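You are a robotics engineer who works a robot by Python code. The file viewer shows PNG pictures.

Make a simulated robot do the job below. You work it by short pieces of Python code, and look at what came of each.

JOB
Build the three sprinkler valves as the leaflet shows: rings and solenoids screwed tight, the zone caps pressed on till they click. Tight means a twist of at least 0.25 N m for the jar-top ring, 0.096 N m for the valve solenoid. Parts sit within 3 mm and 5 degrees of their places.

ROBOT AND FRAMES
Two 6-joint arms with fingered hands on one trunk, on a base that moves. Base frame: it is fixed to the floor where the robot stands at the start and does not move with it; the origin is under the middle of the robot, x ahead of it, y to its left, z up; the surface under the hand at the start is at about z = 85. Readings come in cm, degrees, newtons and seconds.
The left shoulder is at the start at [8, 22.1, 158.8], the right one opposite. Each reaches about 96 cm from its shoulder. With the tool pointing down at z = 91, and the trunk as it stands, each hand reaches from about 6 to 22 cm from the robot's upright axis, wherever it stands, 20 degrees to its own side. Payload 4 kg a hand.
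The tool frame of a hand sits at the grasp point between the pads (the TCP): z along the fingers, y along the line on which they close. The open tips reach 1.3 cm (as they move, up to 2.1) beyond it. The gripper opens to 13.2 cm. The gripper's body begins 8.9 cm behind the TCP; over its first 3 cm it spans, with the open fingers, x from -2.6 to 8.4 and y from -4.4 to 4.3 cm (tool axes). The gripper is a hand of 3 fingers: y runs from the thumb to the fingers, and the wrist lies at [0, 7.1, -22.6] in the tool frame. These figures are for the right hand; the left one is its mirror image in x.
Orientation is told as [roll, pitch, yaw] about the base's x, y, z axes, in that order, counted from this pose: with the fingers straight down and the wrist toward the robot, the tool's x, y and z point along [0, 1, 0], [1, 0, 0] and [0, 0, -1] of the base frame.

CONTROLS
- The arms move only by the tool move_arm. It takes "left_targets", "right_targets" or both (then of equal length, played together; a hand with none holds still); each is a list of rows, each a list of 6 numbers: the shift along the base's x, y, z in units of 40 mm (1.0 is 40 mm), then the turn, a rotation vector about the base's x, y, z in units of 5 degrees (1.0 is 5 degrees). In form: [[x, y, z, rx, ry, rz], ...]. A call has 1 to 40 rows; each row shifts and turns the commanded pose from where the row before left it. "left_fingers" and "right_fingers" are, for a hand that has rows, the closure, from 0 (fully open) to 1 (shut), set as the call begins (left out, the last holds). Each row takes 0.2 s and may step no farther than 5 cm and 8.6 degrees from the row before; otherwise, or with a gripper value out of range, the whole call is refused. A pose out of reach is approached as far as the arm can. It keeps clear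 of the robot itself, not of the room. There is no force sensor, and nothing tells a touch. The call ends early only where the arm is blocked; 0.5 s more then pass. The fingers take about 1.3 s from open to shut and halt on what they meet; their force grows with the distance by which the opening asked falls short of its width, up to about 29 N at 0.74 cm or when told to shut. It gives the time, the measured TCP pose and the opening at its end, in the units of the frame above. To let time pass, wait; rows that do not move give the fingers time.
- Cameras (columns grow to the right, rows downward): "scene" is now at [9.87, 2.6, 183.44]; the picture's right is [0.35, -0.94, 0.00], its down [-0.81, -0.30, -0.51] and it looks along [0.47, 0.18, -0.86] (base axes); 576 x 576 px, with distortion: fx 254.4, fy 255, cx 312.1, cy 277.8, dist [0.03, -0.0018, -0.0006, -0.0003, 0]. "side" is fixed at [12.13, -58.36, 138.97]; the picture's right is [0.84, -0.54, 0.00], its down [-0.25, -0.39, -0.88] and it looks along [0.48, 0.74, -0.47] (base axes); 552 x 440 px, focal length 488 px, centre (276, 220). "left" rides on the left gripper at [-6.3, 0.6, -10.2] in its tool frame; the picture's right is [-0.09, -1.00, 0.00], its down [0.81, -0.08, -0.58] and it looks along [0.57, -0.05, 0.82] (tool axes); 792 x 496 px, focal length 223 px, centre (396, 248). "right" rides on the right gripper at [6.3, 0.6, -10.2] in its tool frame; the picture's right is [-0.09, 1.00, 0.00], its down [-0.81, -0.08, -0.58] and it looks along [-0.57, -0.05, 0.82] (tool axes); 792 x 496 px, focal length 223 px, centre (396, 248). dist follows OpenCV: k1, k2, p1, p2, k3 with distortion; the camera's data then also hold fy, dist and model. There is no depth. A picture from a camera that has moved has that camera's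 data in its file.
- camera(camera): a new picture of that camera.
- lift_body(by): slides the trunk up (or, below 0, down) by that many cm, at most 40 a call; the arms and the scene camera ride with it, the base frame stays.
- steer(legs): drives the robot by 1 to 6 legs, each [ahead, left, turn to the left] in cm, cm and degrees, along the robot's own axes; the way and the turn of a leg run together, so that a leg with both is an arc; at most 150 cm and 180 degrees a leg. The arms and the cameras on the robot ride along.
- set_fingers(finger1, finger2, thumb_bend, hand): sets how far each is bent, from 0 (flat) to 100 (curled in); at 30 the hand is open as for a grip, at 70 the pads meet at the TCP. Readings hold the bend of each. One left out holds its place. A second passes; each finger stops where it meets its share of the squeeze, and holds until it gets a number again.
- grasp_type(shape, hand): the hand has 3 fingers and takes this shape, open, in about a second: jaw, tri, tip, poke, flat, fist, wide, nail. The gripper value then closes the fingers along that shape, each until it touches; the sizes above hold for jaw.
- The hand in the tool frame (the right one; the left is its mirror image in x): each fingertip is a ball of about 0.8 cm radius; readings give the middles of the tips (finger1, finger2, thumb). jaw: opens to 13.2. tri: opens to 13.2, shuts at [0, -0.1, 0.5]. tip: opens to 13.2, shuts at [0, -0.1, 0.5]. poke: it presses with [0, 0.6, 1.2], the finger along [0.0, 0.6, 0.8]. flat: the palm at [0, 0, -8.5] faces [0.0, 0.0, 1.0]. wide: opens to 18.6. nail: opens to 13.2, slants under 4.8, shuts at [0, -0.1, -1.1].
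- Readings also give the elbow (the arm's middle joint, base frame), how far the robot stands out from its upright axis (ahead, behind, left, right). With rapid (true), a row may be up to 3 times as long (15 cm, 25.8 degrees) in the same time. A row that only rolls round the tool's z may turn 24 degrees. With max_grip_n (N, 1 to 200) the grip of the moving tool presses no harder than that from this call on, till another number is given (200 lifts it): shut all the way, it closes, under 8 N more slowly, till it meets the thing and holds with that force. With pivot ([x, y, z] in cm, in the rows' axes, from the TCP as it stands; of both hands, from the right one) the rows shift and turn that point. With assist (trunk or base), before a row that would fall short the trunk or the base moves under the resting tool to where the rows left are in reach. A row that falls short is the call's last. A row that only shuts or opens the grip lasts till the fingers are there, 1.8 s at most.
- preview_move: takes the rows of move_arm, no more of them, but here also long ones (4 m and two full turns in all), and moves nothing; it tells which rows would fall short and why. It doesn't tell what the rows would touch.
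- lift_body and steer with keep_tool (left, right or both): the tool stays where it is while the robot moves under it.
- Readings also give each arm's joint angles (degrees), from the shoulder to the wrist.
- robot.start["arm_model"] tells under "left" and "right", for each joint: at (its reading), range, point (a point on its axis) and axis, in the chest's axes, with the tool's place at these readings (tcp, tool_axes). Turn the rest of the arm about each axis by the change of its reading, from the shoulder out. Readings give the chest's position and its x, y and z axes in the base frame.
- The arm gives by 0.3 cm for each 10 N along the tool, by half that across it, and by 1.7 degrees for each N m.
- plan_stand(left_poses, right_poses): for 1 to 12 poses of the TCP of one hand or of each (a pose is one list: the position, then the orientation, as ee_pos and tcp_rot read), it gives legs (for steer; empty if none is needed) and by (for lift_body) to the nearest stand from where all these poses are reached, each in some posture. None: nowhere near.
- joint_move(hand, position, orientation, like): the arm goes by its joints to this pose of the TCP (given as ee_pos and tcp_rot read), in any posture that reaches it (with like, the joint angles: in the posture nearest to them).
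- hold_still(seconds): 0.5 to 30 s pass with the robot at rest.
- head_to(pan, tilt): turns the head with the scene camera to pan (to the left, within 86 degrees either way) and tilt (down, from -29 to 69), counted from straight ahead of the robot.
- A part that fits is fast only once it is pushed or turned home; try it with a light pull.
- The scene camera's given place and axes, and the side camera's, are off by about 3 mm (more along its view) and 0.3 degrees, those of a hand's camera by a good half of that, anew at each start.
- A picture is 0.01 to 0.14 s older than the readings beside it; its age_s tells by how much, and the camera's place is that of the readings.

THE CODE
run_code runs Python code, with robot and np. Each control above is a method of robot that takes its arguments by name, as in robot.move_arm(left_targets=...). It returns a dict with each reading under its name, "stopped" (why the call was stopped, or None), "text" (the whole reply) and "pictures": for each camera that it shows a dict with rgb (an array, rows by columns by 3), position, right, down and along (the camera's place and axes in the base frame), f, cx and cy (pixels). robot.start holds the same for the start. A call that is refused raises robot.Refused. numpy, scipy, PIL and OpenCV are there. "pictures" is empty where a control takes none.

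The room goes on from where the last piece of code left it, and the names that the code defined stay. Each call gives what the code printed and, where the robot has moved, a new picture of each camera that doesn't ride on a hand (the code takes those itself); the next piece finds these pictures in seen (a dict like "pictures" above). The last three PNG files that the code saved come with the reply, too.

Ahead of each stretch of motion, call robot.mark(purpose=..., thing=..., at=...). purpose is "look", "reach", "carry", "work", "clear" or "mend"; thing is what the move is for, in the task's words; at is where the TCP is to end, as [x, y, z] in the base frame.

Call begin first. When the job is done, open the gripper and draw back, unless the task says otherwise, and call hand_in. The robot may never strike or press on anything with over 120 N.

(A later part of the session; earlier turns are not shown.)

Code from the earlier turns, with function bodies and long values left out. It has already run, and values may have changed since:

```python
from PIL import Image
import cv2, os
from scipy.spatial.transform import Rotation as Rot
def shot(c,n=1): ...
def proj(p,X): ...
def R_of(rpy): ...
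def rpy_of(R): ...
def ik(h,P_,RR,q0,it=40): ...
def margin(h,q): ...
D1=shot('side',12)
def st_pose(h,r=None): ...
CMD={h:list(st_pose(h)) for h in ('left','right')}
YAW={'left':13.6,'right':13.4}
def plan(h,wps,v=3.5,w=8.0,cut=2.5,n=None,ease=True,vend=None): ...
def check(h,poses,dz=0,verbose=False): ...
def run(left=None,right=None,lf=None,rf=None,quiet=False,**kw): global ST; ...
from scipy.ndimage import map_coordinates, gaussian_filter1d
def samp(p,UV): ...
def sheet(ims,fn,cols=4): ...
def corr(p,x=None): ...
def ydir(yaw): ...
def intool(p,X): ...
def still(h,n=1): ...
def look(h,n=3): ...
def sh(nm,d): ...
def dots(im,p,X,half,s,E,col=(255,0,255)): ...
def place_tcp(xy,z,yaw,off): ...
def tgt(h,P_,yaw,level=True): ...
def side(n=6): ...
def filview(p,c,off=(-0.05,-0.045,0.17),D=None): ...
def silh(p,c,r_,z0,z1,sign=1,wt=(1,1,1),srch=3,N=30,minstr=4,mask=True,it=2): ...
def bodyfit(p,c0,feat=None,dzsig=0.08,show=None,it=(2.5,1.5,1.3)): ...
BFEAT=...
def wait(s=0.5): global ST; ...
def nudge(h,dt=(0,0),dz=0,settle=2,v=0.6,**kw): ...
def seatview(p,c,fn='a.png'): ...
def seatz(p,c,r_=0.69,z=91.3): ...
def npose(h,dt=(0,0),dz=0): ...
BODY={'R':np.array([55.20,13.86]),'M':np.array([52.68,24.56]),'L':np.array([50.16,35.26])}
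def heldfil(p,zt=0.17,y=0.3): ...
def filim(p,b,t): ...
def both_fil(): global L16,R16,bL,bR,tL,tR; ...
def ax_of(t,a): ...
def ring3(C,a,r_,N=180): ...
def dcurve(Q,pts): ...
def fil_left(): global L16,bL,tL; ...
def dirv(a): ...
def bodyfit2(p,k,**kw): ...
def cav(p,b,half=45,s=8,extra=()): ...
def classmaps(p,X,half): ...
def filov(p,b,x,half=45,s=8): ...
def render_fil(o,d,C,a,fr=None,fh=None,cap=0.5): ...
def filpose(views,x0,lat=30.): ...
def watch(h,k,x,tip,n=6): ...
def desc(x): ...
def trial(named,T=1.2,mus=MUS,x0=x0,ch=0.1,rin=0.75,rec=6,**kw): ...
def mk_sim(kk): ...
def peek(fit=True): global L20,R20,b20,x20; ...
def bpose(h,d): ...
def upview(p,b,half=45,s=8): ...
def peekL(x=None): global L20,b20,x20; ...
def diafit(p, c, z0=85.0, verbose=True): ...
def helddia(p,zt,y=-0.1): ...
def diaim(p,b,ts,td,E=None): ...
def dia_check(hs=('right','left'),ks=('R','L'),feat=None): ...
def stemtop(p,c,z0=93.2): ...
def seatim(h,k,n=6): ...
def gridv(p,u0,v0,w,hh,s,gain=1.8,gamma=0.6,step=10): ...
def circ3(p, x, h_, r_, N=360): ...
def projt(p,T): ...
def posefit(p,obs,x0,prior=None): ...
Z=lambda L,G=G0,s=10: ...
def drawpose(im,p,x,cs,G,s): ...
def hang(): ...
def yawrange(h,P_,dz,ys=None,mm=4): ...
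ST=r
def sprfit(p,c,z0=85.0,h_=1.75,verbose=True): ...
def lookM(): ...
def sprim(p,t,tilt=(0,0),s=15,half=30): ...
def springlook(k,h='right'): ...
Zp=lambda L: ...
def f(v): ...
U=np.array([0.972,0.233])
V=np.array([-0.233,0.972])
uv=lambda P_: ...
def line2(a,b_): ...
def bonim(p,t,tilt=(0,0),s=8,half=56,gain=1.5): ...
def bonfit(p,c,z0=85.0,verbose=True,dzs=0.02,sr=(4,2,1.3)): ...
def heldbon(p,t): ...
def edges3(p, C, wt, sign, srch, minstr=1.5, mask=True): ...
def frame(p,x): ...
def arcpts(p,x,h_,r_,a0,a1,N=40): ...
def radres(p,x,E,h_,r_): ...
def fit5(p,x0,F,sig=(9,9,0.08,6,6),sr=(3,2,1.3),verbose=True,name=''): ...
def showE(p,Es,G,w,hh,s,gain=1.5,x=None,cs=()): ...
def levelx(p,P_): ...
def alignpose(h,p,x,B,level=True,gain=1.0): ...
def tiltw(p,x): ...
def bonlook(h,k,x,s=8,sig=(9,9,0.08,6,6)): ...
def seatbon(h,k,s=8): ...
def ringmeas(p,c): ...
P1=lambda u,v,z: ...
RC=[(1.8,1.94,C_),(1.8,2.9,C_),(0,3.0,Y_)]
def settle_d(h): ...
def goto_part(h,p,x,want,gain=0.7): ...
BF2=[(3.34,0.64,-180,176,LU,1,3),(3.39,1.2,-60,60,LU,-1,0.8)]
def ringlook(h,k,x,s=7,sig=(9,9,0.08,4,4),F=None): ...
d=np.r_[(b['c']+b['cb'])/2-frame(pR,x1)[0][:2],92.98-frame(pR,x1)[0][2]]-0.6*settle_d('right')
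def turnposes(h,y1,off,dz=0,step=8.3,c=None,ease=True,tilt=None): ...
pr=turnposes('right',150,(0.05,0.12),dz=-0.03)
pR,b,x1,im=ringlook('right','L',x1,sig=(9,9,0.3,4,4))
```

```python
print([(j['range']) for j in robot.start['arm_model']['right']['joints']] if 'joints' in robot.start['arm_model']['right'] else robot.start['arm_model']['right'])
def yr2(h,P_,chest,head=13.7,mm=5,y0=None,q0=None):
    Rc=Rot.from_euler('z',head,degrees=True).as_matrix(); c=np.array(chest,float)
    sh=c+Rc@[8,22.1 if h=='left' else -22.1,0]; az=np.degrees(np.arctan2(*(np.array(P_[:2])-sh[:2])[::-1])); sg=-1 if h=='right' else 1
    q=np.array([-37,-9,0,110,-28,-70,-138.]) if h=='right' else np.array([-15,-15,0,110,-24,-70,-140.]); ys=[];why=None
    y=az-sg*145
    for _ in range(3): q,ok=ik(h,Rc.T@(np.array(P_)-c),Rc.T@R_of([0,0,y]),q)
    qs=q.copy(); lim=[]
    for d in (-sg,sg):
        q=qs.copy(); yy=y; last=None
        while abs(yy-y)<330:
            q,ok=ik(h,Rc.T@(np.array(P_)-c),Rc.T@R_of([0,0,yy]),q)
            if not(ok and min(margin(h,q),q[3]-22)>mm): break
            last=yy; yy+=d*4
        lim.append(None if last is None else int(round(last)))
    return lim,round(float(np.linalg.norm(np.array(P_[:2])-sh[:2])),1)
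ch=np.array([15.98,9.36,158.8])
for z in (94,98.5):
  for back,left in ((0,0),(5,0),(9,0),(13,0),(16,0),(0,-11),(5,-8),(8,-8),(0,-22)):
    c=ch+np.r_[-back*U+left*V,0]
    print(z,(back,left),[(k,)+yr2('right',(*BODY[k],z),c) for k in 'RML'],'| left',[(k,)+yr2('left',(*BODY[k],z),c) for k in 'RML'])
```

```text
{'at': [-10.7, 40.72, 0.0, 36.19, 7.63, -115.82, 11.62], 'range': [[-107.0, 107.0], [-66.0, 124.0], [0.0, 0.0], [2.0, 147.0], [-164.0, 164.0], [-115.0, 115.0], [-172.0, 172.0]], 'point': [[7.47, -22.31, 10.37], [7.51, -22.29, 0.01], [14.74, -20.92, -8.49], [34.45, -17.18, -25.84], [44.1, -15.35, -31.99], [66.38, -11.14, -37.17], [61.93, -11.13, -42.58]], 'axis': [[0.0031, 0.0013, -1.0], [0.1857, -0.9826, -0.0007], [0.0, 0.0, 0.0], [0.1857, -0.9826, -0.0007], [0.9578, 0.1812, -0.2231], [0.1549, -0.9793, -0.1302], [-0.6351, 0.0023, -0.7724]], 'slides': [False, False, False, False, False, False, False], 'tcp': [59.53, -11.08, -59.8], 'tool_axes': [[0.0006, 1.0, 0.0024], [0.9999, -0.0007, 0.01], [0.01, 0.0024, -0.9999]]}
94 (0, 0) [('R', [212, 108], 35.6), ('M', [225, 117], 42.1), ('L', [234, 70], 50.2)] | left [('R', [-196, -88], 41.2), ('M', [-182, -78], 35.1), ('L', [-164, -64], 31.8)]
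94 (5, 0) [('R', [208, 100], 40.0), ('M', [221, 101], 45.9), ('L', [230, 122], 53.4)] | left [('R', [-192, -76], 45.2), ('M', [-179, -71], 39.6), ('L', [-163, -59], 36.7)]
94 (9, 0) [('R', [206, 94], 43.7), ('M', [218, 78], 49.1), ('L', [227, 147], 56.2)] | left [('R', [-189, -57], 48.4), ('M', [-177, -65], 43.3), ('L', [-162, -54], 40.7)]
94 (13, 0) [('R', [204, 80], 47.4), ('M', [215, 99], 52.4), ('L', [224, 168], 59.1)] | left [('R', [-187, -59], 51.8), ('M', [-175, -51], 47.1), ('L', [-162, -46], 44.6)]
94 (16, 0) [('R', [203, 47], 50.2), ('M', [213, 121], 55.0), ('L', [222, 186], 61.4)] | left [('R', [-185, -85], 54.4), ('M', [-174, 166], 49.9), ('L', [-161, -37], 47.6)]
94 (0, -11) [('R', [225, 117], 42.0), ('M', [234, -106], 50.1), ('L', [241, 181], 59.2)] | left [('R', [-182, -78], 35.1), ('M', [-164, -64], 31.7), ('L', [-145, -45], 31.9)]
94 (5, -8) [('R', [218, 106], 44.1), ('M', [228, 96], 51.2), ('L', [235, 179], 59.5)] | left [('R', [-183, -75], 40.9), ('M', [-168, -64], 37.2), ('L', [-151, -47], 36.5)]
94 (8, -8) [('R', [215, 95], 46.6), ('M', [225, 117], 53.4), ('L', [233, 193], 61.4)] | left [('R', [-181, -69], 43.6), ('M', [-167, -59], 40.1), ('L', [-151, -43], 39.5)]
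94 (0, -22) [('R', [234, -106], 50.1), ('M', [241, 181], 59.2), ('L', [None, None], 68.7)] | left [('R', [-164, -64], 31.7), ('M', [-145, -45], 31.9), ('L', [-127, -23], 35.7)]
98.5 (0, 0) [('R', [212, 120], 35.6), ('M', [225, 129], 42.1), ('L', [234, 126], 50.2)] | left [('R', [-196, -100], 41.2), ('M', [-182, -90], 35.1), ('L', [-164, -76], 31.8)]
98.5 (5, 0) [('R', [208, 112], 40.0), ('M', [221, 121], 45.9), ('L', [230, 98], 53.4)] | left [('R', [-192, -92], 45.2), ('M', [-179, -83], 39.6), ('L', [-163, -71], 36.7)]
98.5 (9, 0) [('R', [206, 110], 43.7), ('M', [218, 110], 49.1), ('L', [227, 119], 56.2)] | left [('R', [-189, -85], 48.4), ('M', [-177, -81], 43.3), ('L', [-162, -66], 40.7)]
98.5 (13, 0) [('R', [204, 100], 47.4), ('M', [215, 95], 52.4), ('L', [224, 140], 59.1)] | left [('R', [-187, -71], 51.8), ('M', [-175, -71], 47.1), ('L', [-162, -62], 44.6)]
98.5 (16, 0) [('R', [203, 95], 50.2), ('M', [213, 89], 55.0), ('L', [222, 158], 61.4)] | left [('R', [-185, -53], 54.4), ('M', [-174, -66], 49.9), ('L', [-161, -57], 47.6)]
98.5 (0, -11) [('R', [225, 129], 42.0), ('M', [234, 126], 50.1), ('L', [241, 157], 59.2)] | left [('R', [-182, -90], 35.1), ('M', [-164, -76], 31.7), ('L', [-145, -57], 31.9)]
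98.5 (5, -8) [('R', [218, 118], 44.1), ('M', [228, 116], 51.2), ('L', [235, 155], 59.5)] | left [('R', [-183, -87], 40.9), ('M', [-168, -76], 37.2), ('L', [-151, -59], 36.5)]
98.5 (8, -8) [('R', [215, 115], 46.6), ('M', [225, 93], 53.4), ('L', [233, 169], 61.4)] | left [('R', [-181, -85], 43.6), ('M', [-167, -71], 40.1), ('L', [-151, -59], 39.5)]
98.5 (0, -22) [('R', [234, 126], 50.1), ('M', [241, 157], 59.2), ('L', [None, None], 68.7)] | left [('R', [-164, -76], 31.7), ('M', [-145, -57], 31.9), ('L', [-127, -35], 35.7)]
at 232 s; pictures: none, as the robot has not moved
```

```python
RF3=[(1.8,1.94,-100,100,(0,0,1),1,2)]
def ringz(h,k,zr=None,show=True,n=6):
    """height of the ring's bottom from its hole's near edge against the bonnet's hole (taken as concentric)"""
    p=look(h,n); b=bodyfit2(p,k,feat=[BFEAT[0]],dzsig=0.01) if False else None
    xb,Eb=fit5(p,levelx(p,[*BODY[k],91.87]),BF2[:1],sig=(9,9,0.01,.01,.01),sr=(6,3,2,1.3),verbose=False); ob=frame(p,xb)[0]
    best=None
    for z in ([zr] if zr else [])+list(np.arange(91.3,92.5,0.2)):
        xr,Er=fit5(p,levelx(p,[ob[0],ob[1],z]),RF3,sig=(.003,.003,9,.01,.01),sr=(2,1.3),verbose=False)
        if len(Er[0])>5:
            sc=len(Er[0])-300*np.median(np.abs(radres(p,xr,Er[0],1.8,1.94)))
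            if best is None or sc>best[0]+1: best=(sc,xr,Er)
    _,xr,Er=best; o=frame(p,xr)[0]; t=intool(p,[ob[0],ob[1],o[2]])
    print('axis',ob[:2].round(2),'ring bottom z',round(o[2],3),len(Er[0]),'in tool',t.round(2))
    return p,t,o[2],showE(p,Eb+Er,(330,135),140,150,6,x=xr,cs=RC)
pR,t,zr,im0=ringz('right','L')
run(right=still('right',1),rf=0.46,quiet=True); print(ST['right_gripper_width'])
r=robot.lift_body(by=12,keep_tool='right'); ST=r; CMD['left'][0]=CMD['left'][0]+[0,0,12]
print(r['stopped'],r['time_s'],r['chest position'],r['trunk travel left (down, up)'],r['right_ee_pos'],r['right_tcp_rot'],CMD['right'][0],r['left_ee_pos'],CMD['left'][0])
pR,t,zr,im=ringz('right','L')
sheet([im0,im],'a.png',2)
pr=turnposes('right',230,(0,0)); 
keep=(CMD['right'],YAW['right']); print(check('right',pr)); print(check('right',pr+turnposes('right',70,(0,0)),verbose=True))
```

```text
axis [50.17 35.3 ] ring bottom z 92.381 49 in tool [0.09 0.13 1.46]
7.01
None 235.9 [15.84, 9.4, 158.8] [-84.0, 0.0] [50.27, 35.19, 93.52] [0.1, 0.0, 150.0] [50.54 35.27 93.42] [40.59, 60.59, 106.7] [ 40.64  60.41 106.74]
axis [50.08 35.21] ring bottom z 92.401 50 in tool [0.02 0.11 1.07]
((np.float64(14.6), 10, array([ -53.,   10.,   75.,  -14.,  -47., -157.])), array([ -53.,   10.,   75.,  -14.,  -47., -157.]))
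0 [ 50.54  35.27  93.42 155.77  -0.03  -0.02] [-59.  23.  57. -40. -86. -79.] 28.8
1 [ 50.54  35.27  93.42 163.46  -0.03  -0.02] [-59.  21.  60. -40. -82. -85.] 32.9
2 [ 50.54  35.27  93.42 171.15  -0.03  -0.01] [-59.  19.  62. -40. -78. -92.] 37.2
3 [ 50.54  35.27  93.42 178.85  -0.03  -0.01] [-58.  17.  65. -40. -73. -98.] 41.7
4 [ 50.54  35.27  93.42 186.54  -0.03  -0.  ] [ -58.   16.   67.  -39.  -69. -105.] 46.2
5 [ 50.54  35.27  93.42 194.23  -0.03   0.  ] [ -57.   14.   69.  -37.  -64. -113.] 49.7
6 [ 50.54  35.27  93.42 201.92  -0.03   0.01] [ -57.   13.   71.  -34.  -60. -121.] 50.4
7 [ 50.54  35.27  93.42 209.62  -0.03   0.01] [ -56.   12.   73.  -30.  -56. -130.] 42.4
8 [ 50.54  35.27  93.42 217.31  -0.03   0.01] [ -55.   11.   74.  -25.  -52. -139.] 32.7
9 [ 50.54  35.27  93.42 225.    -0.03   0.02] [ -54.   10.   75.  -19.  -49. -150.] 22.0
10 [ 50.54  35.27  93.42 230.    -0.03   0.02] [ -53.   10.   75.  -14.  -47. -157.] 14.6
11 [ 50.54  35.27  93.42 144.23  -0.02  -0.02] [-58.  26.  52. -38. -92. -69.] 23.3
12 [ 50.54  35.27  93.42 136.54  -0.02  -0.03] [-58.  28.  49. -36. -95. -62.] 20.0
13 [ 50.54  35.27  93.42 128.85  -0.01  -0.03] [-57.  30.  45. -33. -98. -56.] 17.2
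14 [ 50.54  35.27  93.42 121.15  -0.01  -0.03] [ -57.   32.   42.  -30. -100.  -49.] 14.8
15 [ 50.54  35.27  93.42 113.46  -0.01  -0.03] [ -56.   34.   38.  -27. -102.  -42.] 13.0
16 [ 50.54  35.27  93.42 105.77  -0.    -0.03] [ -55.   36.   34.  -23. -103.  -35.] 11.7
17 [50.54 35.27 93.42 98.08  0.   -0.03] [ -55.   38.   30.  -19. -104.  -29.] 11.0
18 [50.54 35.27 93.42 90.38  0.01 -0.03] [ -54.   41.   26.  -15. -104.  -22.] 8.5
19 [50.54 35.27 93.42 82.69  0.01 -0.03] [ -53.   42.   23.  -11. -104.  -15.] 4.7
20 [50.54 35.27 93.42 75.    0.01 -0.03] [ -52.   44.   19.   -6. -103.   -9.] 1.2
21 [50.54 35.27 93.42 70.    0.02 -0.03] [ -51.   45.   17.   -3. -102.   -5.] -0.7
((np.float64(-0.7), 21, array([ -51.,   45.,   17.,   -3., -102.,   -5.])), array([ -51.,   45.,   17.,   -3., -102.,   -5.]))
at 236 s; pictures: scene, side, a.png
```

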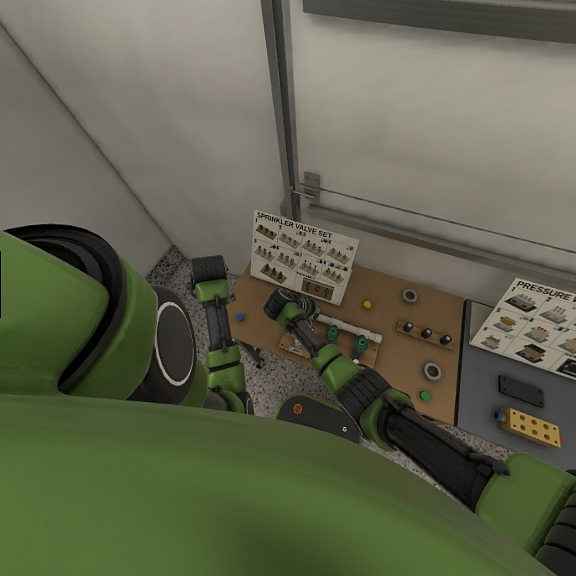

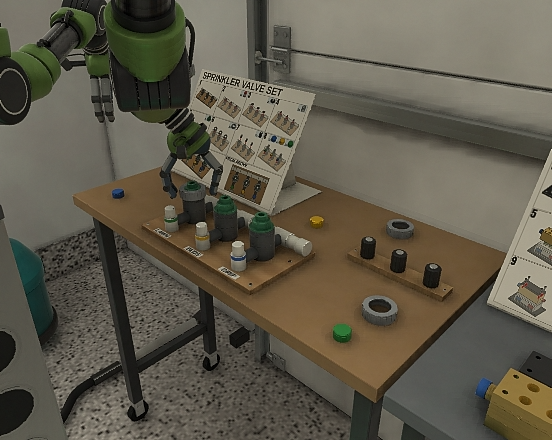

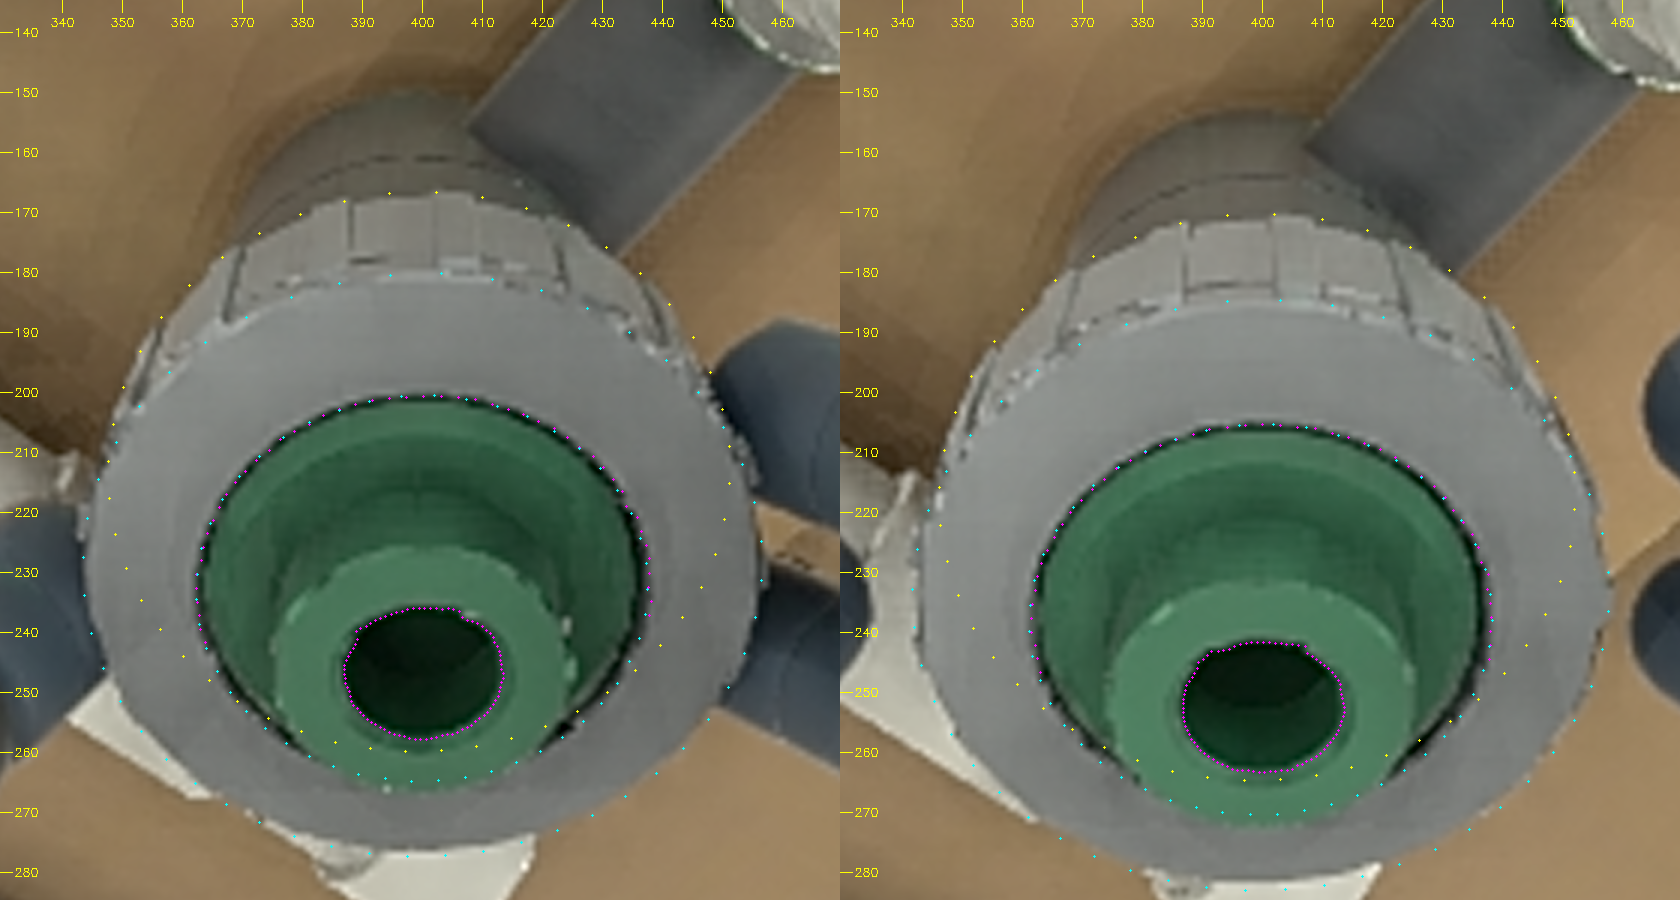

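```python
def rollposes(h,y1,d=(0,0,0),step=20):
    p0=CMD[h][0]+np.array(d,float); y0=YAW[h]; sg=np.sign(y1-y0); out=[np.array([*p0,y0+sg*7,0,0])]; y0+=sg*7
    n=int(np.ceil((abs(y1-y0)-8)/step)); ys=list(np.linspace(y0,y1-sg*8,n+1)[1:])+[y1]
    return out+[np.array([*p0,y,0,0]) for y in ys]
def stroke(h,c,y1,dz=0,N=10,lead=2,**kw):
    R_=CMD[h][1]; off=(R_.T@(np.r_[c[:2],CMD[h][0][2]]-CMD[h][0]))[:2]
    ps=still(h,lead)+turnposes(h,y1,off,dz=dz,tilt=np.eye(3)); w_=check(h,ps)[0]; assert w_[0]>3,w_
    return run(**{h:ps,('rf' if h=='right' else 'lf'):1.0},max_grip_n=N,**kw)
cL=(CMD['right'][0]+CMD['right'][1]@np.r_[t[:2],0])[:2]; print(cL)
run(right=rollposes('right',230,(0,0,0.35))+still('right',0))
pR,t,zr,im0=ringz('right','L')
c2=(CMD['right'][0]+CMD['right'][1]@np.r_[t[:2],0])[:2]; print(c2)
assert np.abs(t[:2]).max()<0.45
stroke('right',(cL+c2)/2,100,dz=-0.1)
pR,t,zr,im=ringz('right','L'); print(ST['right_fingertips'],ST['right_gripper_width'])
sheet([im0,im],'a.png',2)
```

```text
[50.44 35.3 ]
t=238.3 right at [50.17 35.04 93.91] rot [0.0, -0.3, -130.0] err [-0.37 -0.23  0.14] [-0.23  0.19  0.  ] w=7.03 q=[-53.4, 8.8, 0.0, 78.1, -14.2, -49.1, -157.4] chest z 158.78
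axis [50.   35.19] ring bottom z 92.368 50 in tool [-0.18 -0.1   1.48]
[50.47 35.46]
t=243.4 right at [49.91 35.18 93.85] rot [0.0, -0.1, 100.1] err [-0.4  -0.2   0.18] [0.1  0.02 0.1 ] w=4.98 q=[-55.6, 34.3, 0.0, 39.3, -20.3, -107.9, -31.2] chest z 158.73
axis [50.16 35.22] ring bottom z 92.232 48 in tool [-0.25 -0.02  1.52]
[[1.24, 3.1, 0.51], [-1.19, 3.19, 0.53], [0.05, -3.44, 0.43]] 4.98
at 243 s; pictures: scene, side, a.png
```

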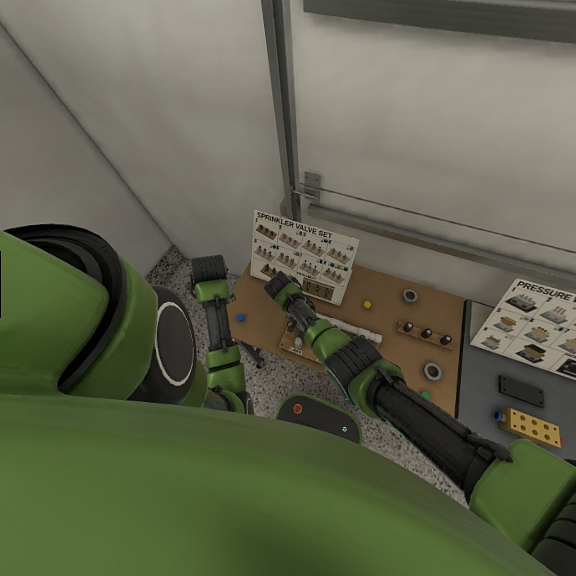

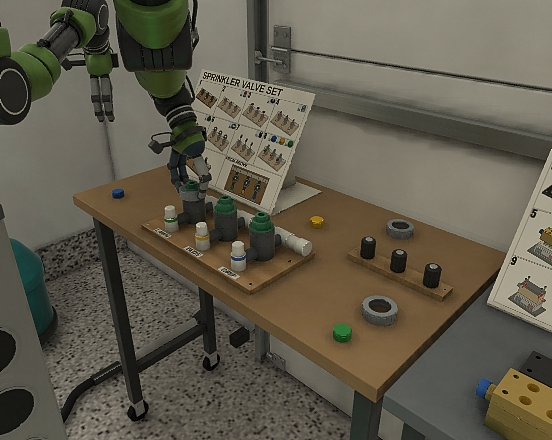

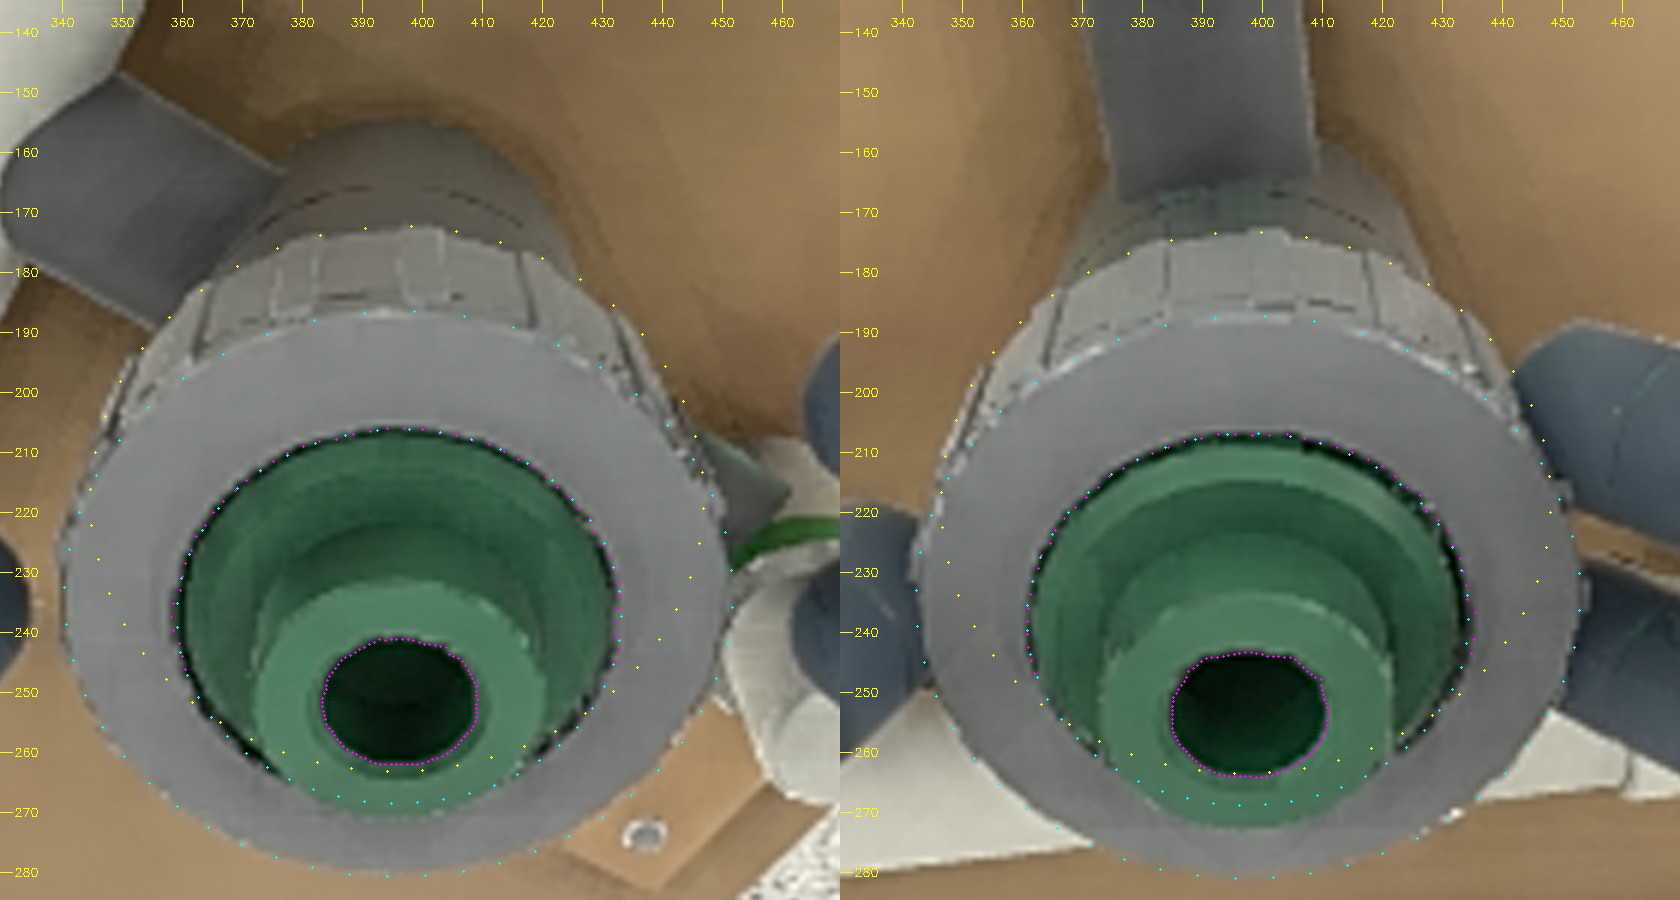

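```python
def unwrap(p,t,r_,h0,h1,half=55,da=0.25):
    x=np.r_[t,0,0]; a=np.radians(np.arange(-half,half+.01,da)); hs=np.linspace(h0,h1,12)
    sgn=1 if p['hand']=='right' else -1
    T=np.array([[[t[0]+sgn*r_*np.cos(aa),t[1]+r_*np.sin(aa),t[2]-hh] for aa in a] for hh in hs]); q=projt(p,T.reshape(-1,3)).reshape(len(hs),len(a),2)
    return samp(p,q).mean(2)
def ribphase(p,t,r_=2.97,h0=0.35,h1=1.45):
    u=unwrap(p,t,r_,h0,h1).mean(0); g=u-gaussian_filter1d(u,10); return g
def slip(g0,g1,da=0.25,mx=12):
    a=np.abs(np.gradient(gaussian_filter1d(g0,1.5))); b_=np.abs(np.gradient(gaussian_filter1d(g1,1.5))); a=gaussian_filter1d(np.sqrt(a),3); b_=gaussian_filter1d(np.sqrt(b_),3); a-=a.mean(); b_-=b_.mean()
    ks=np.arange(-int(mx/da),int(mx/da)+1); cc=[np.corrcoef(a[50:-50],np.roll(b_,-k)[50:-50])[0,1] for k in ks]; i=int(np.argmax(cc)); return ks[i]*da,round(cc[i],2)
def yawerr(h): return np.degrees(Rot.from_matrix(st_pose(h)[1]@CMD[h][1].T).as_rotvec())[2].round(2)
def cycle(h,k,c,ya,yb,tz,N=10,pitch=0.39,want=(0,0.1),opn=0.46):
    P_=np.r_[np.array(c)-(R_of([0,0,ya])@np.r_[want,0])[:2],CMD[h][0][2]+tz]
    run(**{h:still(h,1)+rollposes(h,ya,P_-CMD[h][0]),('rf' if h=='right' else 'lf'):opn},quiet=True)
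    p0,t0,z0,im0=ringz(h,k); assert np.abs(t0[:2]).max()<0.5 and not ST['stopped']
    stroke(h,c,yb,dz=-pitch*(ya-yb)/360-0.03,N=N,lead=1)
    p1,t1,z1,im1=ringz(h,k); s_=slip(ribphase(p0,t0),ribphase(p1,t1))
    print(f'== sank {z0-z1:.3f} to {z1:.3f}; slip {s_}; yaw err {yawerr(h)}; w {ST[h+"_gripper_width"]}'); return t1,z1,s_,[im0,im1],(p0,t0,p1,t1)
cL=np.array([50.49,35.39]); ims=[]
for i in range(2):
    t,zr,s_,im,dat=cycle('right','L',cL,230,100,1.55-t[2]); ims+=im
    if abs(s_[0])>2.5: break
sheet([cv2.resize(i_,None,fx=0.55,fy=0.55,interpolation=cv2.INTER_AREA) for i_ in ims],'a.png',4)
```

```text
axis [50.04 35.27] ring bottom z 92.27 50 in tool [-0.07  0.15  1.64]
t=251.3 right at [50.23 35.24 93.71] rot [0.1, 0.0, 99.9] err [-0.28 -0.05  0.18] [-0.02  0.1  -0.1 ] w=5.07 q=[-55.3, 34.9, 0.0, 38.0, -20.3, -107.4, -31.1] chest z 158.74
axis [50.17 35.23] ring bottom z 92.158 48 in tool [0.01 0.14 1.42]
== sank 0.113 to 92.158; slip (np.float64(0.25), np.float64(0.78)); yaw err -0.1; w 5.07
axis [50.15 35.23] ring bottom z 92.133 49 in tool [-0.14  0.16  1.7 ]
t=259.1 right at [50.13 35.15 93.72] rot [-0.1, 0.0, 100.3] err [-0.38 -0.14  0.23] [ 0.02 -0.1   0.3 ] w=4.99 q=[-55.4, 34.8, 0.0, 38.0, -20.6, -107.3, -31.2] chest z 158.7
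axis [50.14 35.31] ring bottom z 92.087 50 in tool [-0.    0.11  1.46]
== sank 0.047 to 92.087; slip (np.float64(-1.0), np.float64(0.62)); yaw err 0.3; w 4.99
at 259 s; pictures: scene, side, a.png
```

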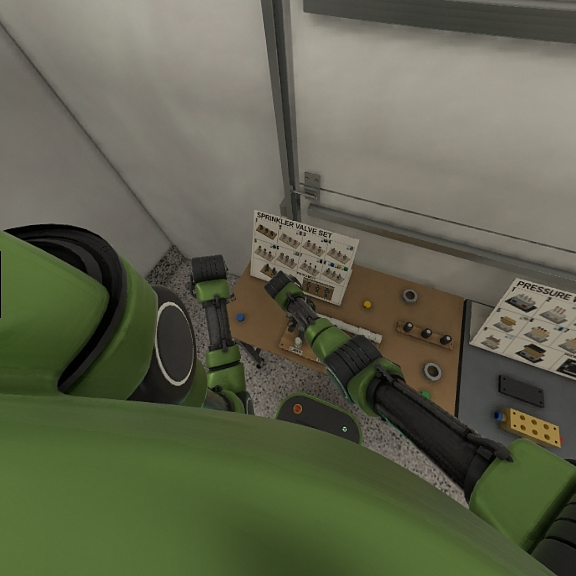

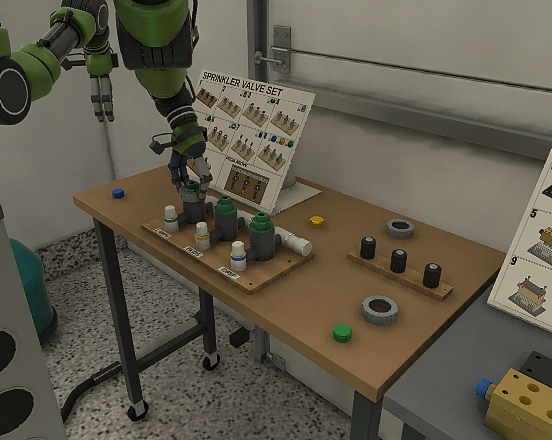

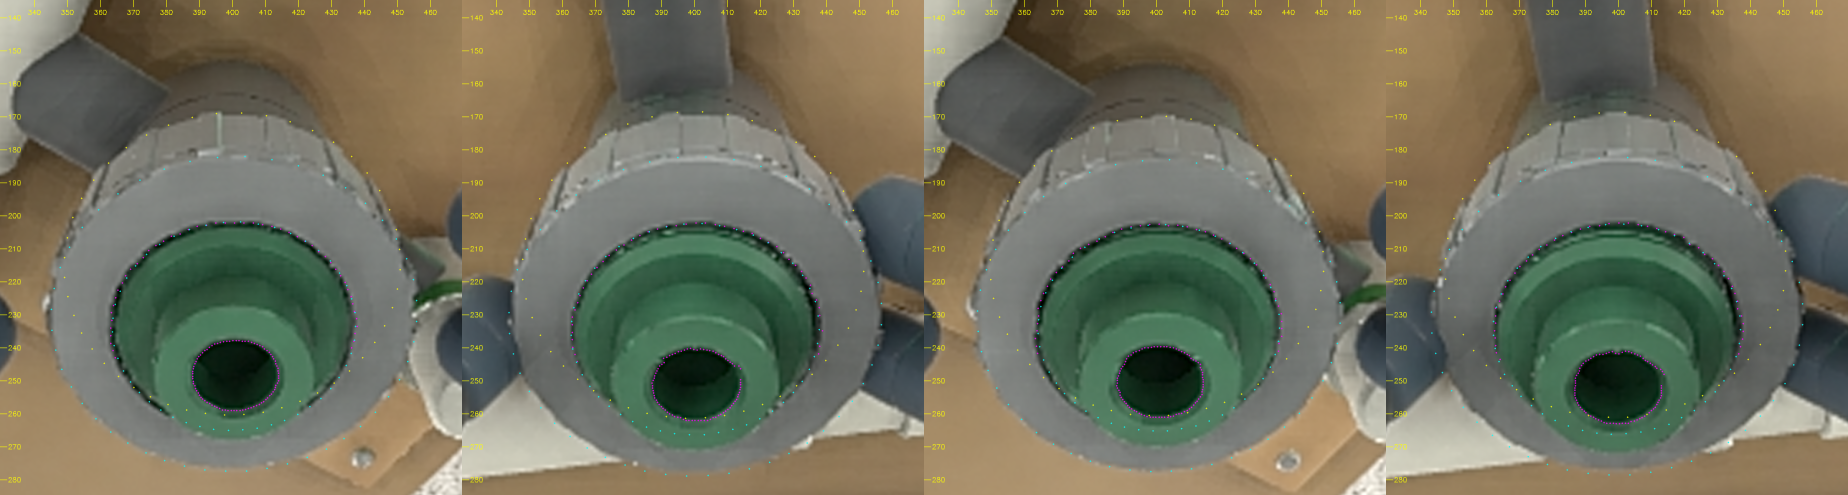

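```python
p0,t0,p1,t1=dat
def nrm(u): u=u-gaussian_filter1d(u,40,axis=1); return np.clip(128+u*6,0,255).astype(np.uint8)
a=np.vstack([cv2.resize(nrm(unwrap(p,t_,2.97,0.1,1.7,half=70)),None,fx=3,fy=8) for p,t_ in ((p0,t0),(p1,t1))])
Image.fromarray(a).save('a.png')
sS=side(8); q=proj(sS,[*BODY['L'],93]).astype(int)
sheet([im[0],im[1]],'b.png',2)
sc=shot('scene',6); 
sheet([gridv(sS,q[0]-22,q[1]-25,70,60,14,gain=1.6,gamma=0.8),gridv(corr(D1) if 'hand' in D1 else D1,235,110,70,60,14,gain=1.2,gamma=0.9)],'c.png',2)
```

```text
at 259 s; pictures: a.png, b.png, c.png
```

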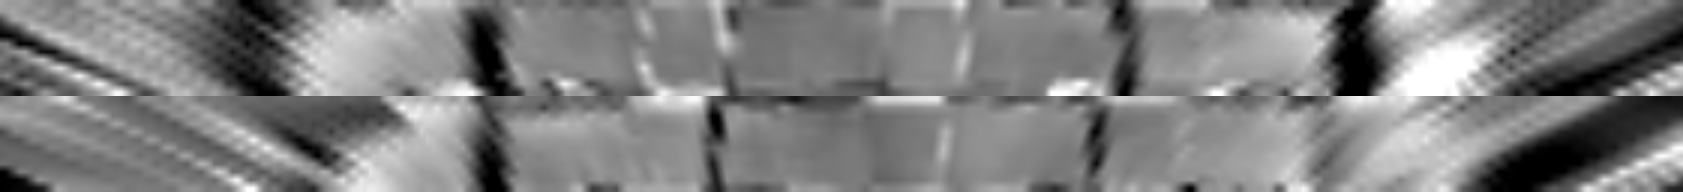

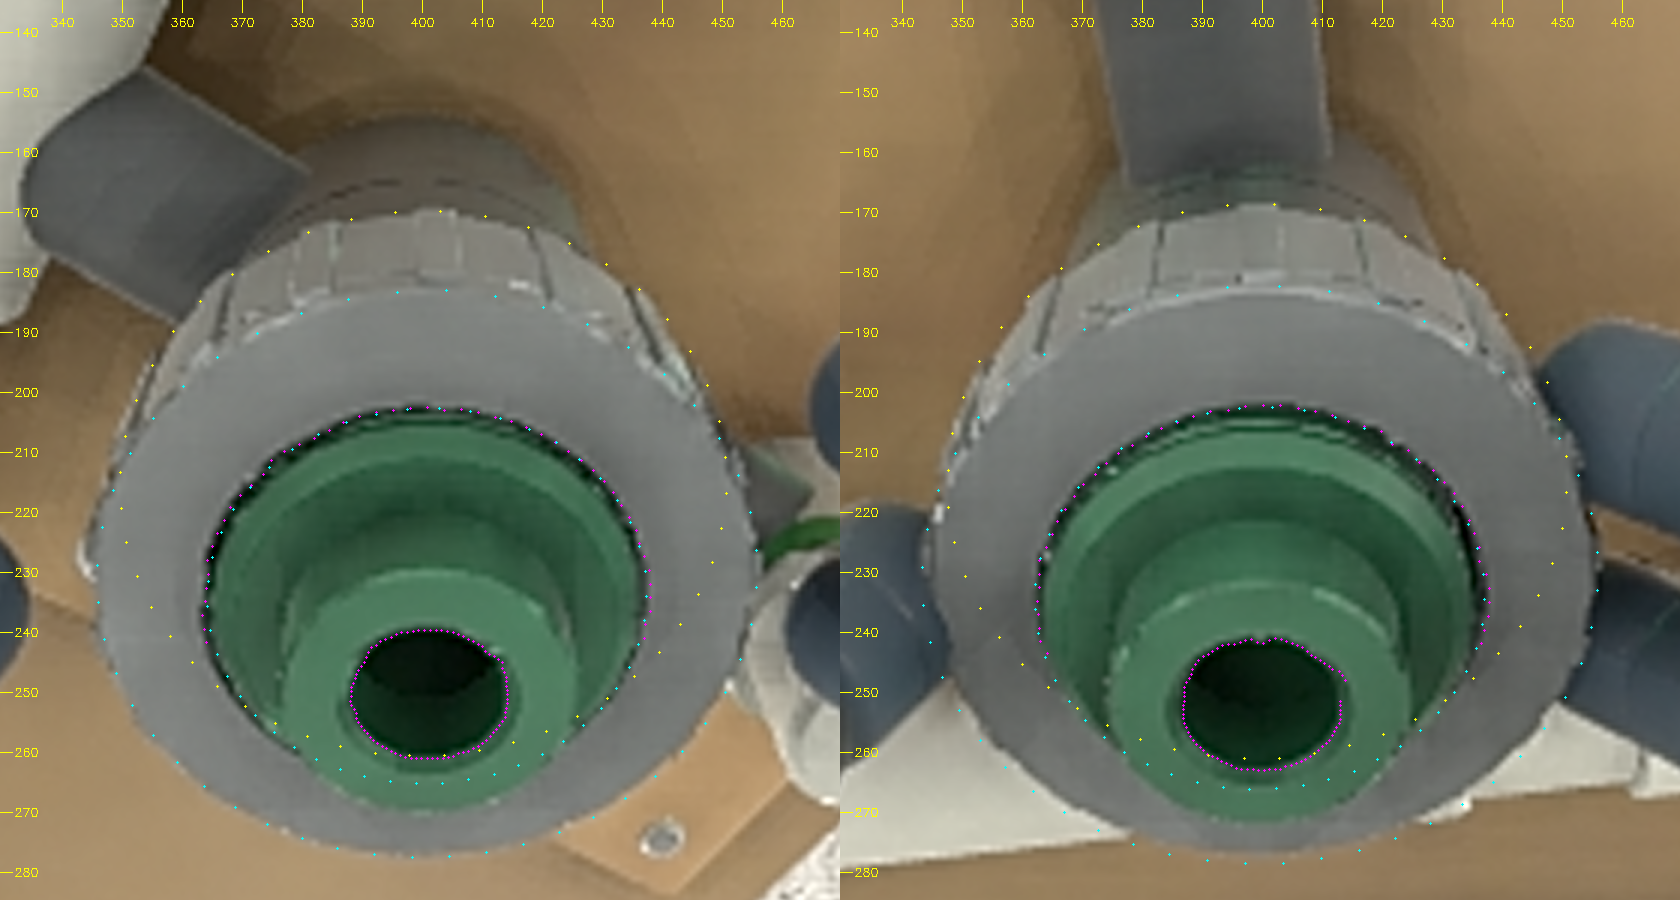

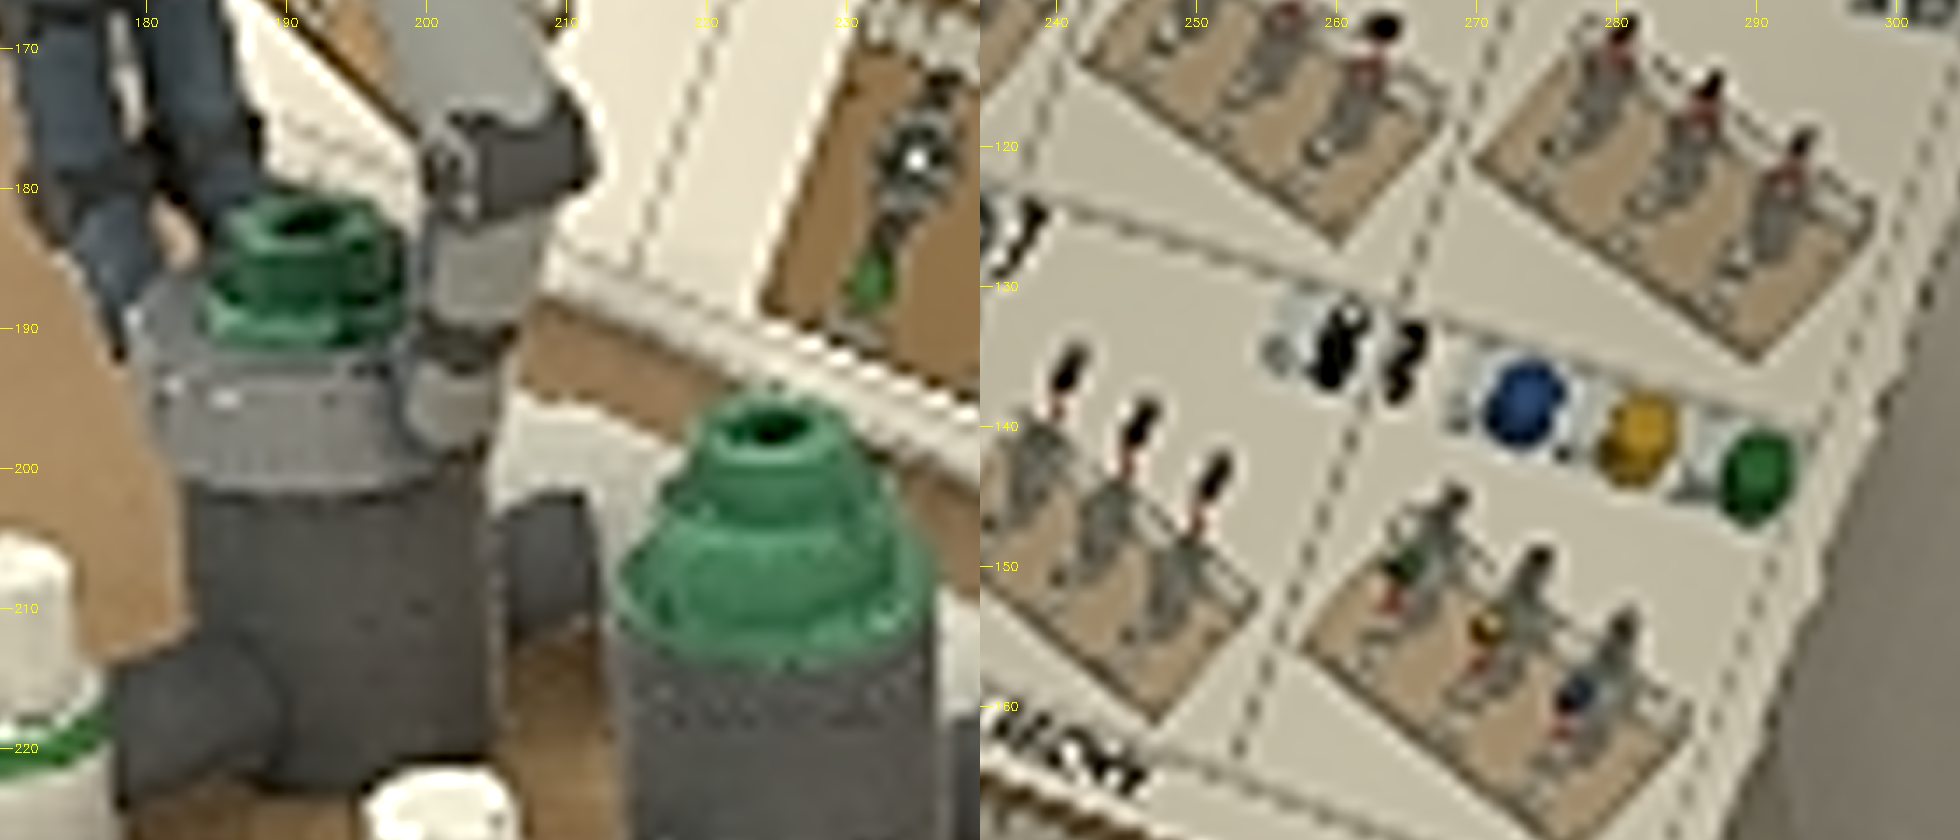

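```python
ims=[]
for i in range(3):
    t,zr,s_,im,dat=cycle('right','L',cL,230,100,1.5-t[2],pitch=0.25); ims+=im
    if abs(s_[0])>2.5 or yawerr('right')>0.55: break
sheet([cv2.resize(i_,None,fx=0.55,fy=0.55,interpolation=cv2.INTER_AREA) for i_ in ims],'a.png',4 if len(ims)>2 else 2)
```

```text
axis [50.04 35.29] ring bottom z 92.063 50 in tool [-0.08  0.17  1.6 ]
t=267.0 right at [50.   35.12 93.44] rot [-0.2, 0.2, 100.1] err [-0.51 -0.17  0.03] [-0.16 -0.23  0.1 ] w=5.01 q=[-55.4, 35.3, 0.0, 36.8, -20.5, -106.7, -30.9] chest z 158.74
axis [50.2  35.22] ring bottom z 91.874 46 in tool [-0.09  0.1   1.61]
== sank 0.189 to 91.874; slip (np.float64(-1.0), np.float64(0.79)); yaw err 0.1; w 5.01
axis [50.16 35.19] ring bottom z 91.986 49 in tool [0.   0.26 1.28]
t=274.9 right at [50.16 35.1  93.28] rot [-0.2, 0.2, 99.9] err [-0.35 -0.19  0.1 ] [-0.16 -0.23 -0.1 ] w=5.09 q=[-55.4, 35.8, 0.0, 35.5, -20.3, -106.0, -30.3] chest z 158.64
axis [50.24 35.29] ring bottom z 91.766 38 in tool [-0.04  0.12  1.51]
== sank 0.219 to 91.766; slip (np.float64(0.0), np.float64(0.77)); yaw err -0.1; w 5.09
axis [50.15 35.19] ring bottom z 91.886 50 in tool [0.09 0.29 1.23]
t=283.1 right at [50.16 35.18 93.04] rot [-0.1, 0.1, 99.7] err [-0.35 -0.11 -0.  ] [-0.08 -0.12 -0.3 ] w=5.0 q=[-55.4, 36.2, 0.0, 34.3, -20.1, -105.4, -30.0] chest z 158.65
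axis [50.19 35.31] ring bottom z 91.672 44 in tool [0.06 0.1  1.35]
== sank 0.214 to 91.672; slip (np.float64(0.5), np.float64(0.82)); yaw err -0.3; w 5.0
at 283 s; pictures: scene, side, a.png
```

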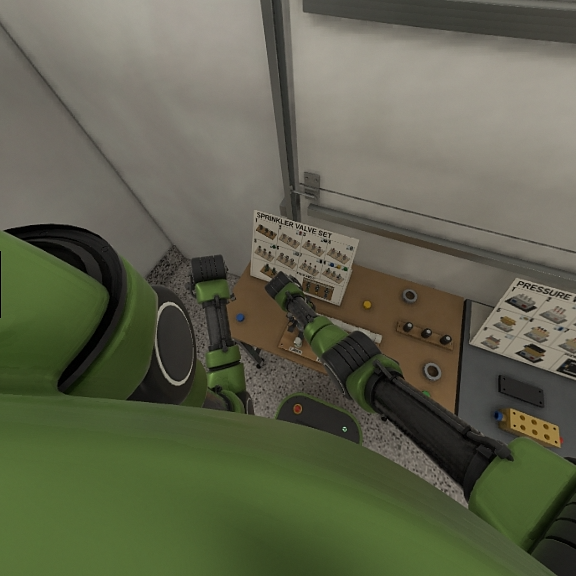

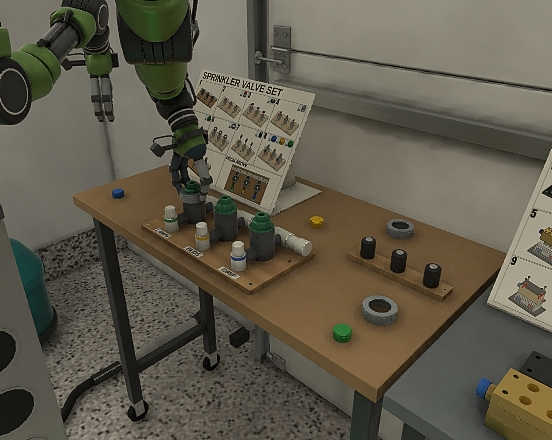

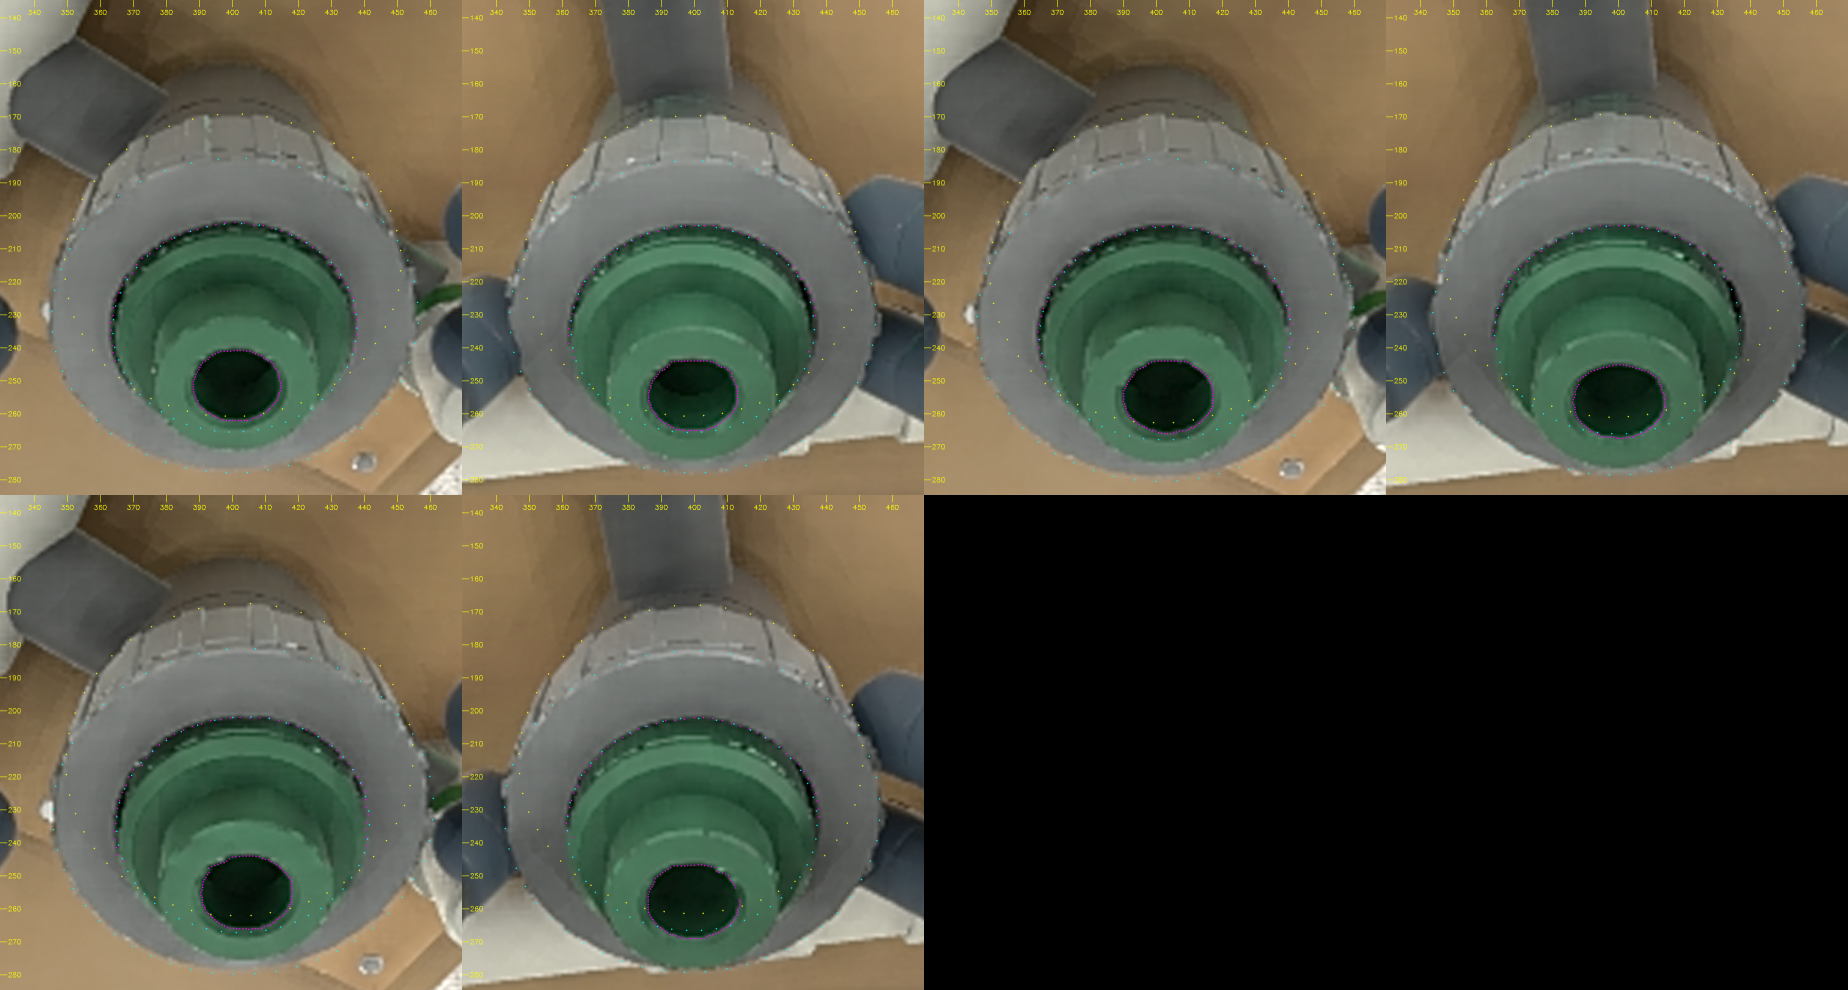

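```python
ims=[]
for i in range(3):
    t,zr,s_,im,dat=cycle('right','L',cL,230,100,93.12-CMD['right'][0][2]-0.05*i,pitch=0.22); ims+=im
    if abs(s_[0])>2.5 or yawerr('right')>0.55: break
sheet([cv2.resize(i_,None,fx=0.55,fy=0.55,interpolation=cv2.INTER_AREA) for i_ in ims],'a.png',4 if len(ims)>2 else 2)
```

```text
axis [50.19 35.17] ring bottom z 91.757 50 in tool [-0.    0.28  1.3 ]
t=291.4 right at [50.21 35.17 92.97] rot [-0.2, 0.3, 99.8] err [-0.3  -0.12 -0.04] [-0.26 -0.25 -0.2 ] w=5.02 q=[-55.4, 36.8, 0.0, 33.0, -20.1, -104.9, -30.0] chest z 158.64
axis [50.3  35.22] ring bottom z 91.444 34 in tool [-0.11  0.08  1.62]
== sank 0.313 to 91.444; slip (np.float64(0.5), np.float64(0.64)); yaw err -0.2; w 5.02
axis [50.16 35.41] ring bottom z 91.61 47 in tool [0.04 0.32 1.35]
t=299.8 right at [50.16 35.2  92.79] rot [-0.1, 0.2, 99.9] err [-0.35 -0.09 -0.17] [-0.18 -0.13 -0.1 ] w=5.0 q=[-55.4, 36.8, 0.0, 32.8, -20.2, -104.5, -29.8] chest z 158.64
axis [50.15 35.09] ring bottom z 91.425 40 in tool [-0.05  0.06  1.44]
== sank 0.185 to 91.425; slip (np.float64(-4.0), np.float64(0.63)); yaw err -0.1; w 5.0
at 300 s; pictures: scene, side, a.png
```

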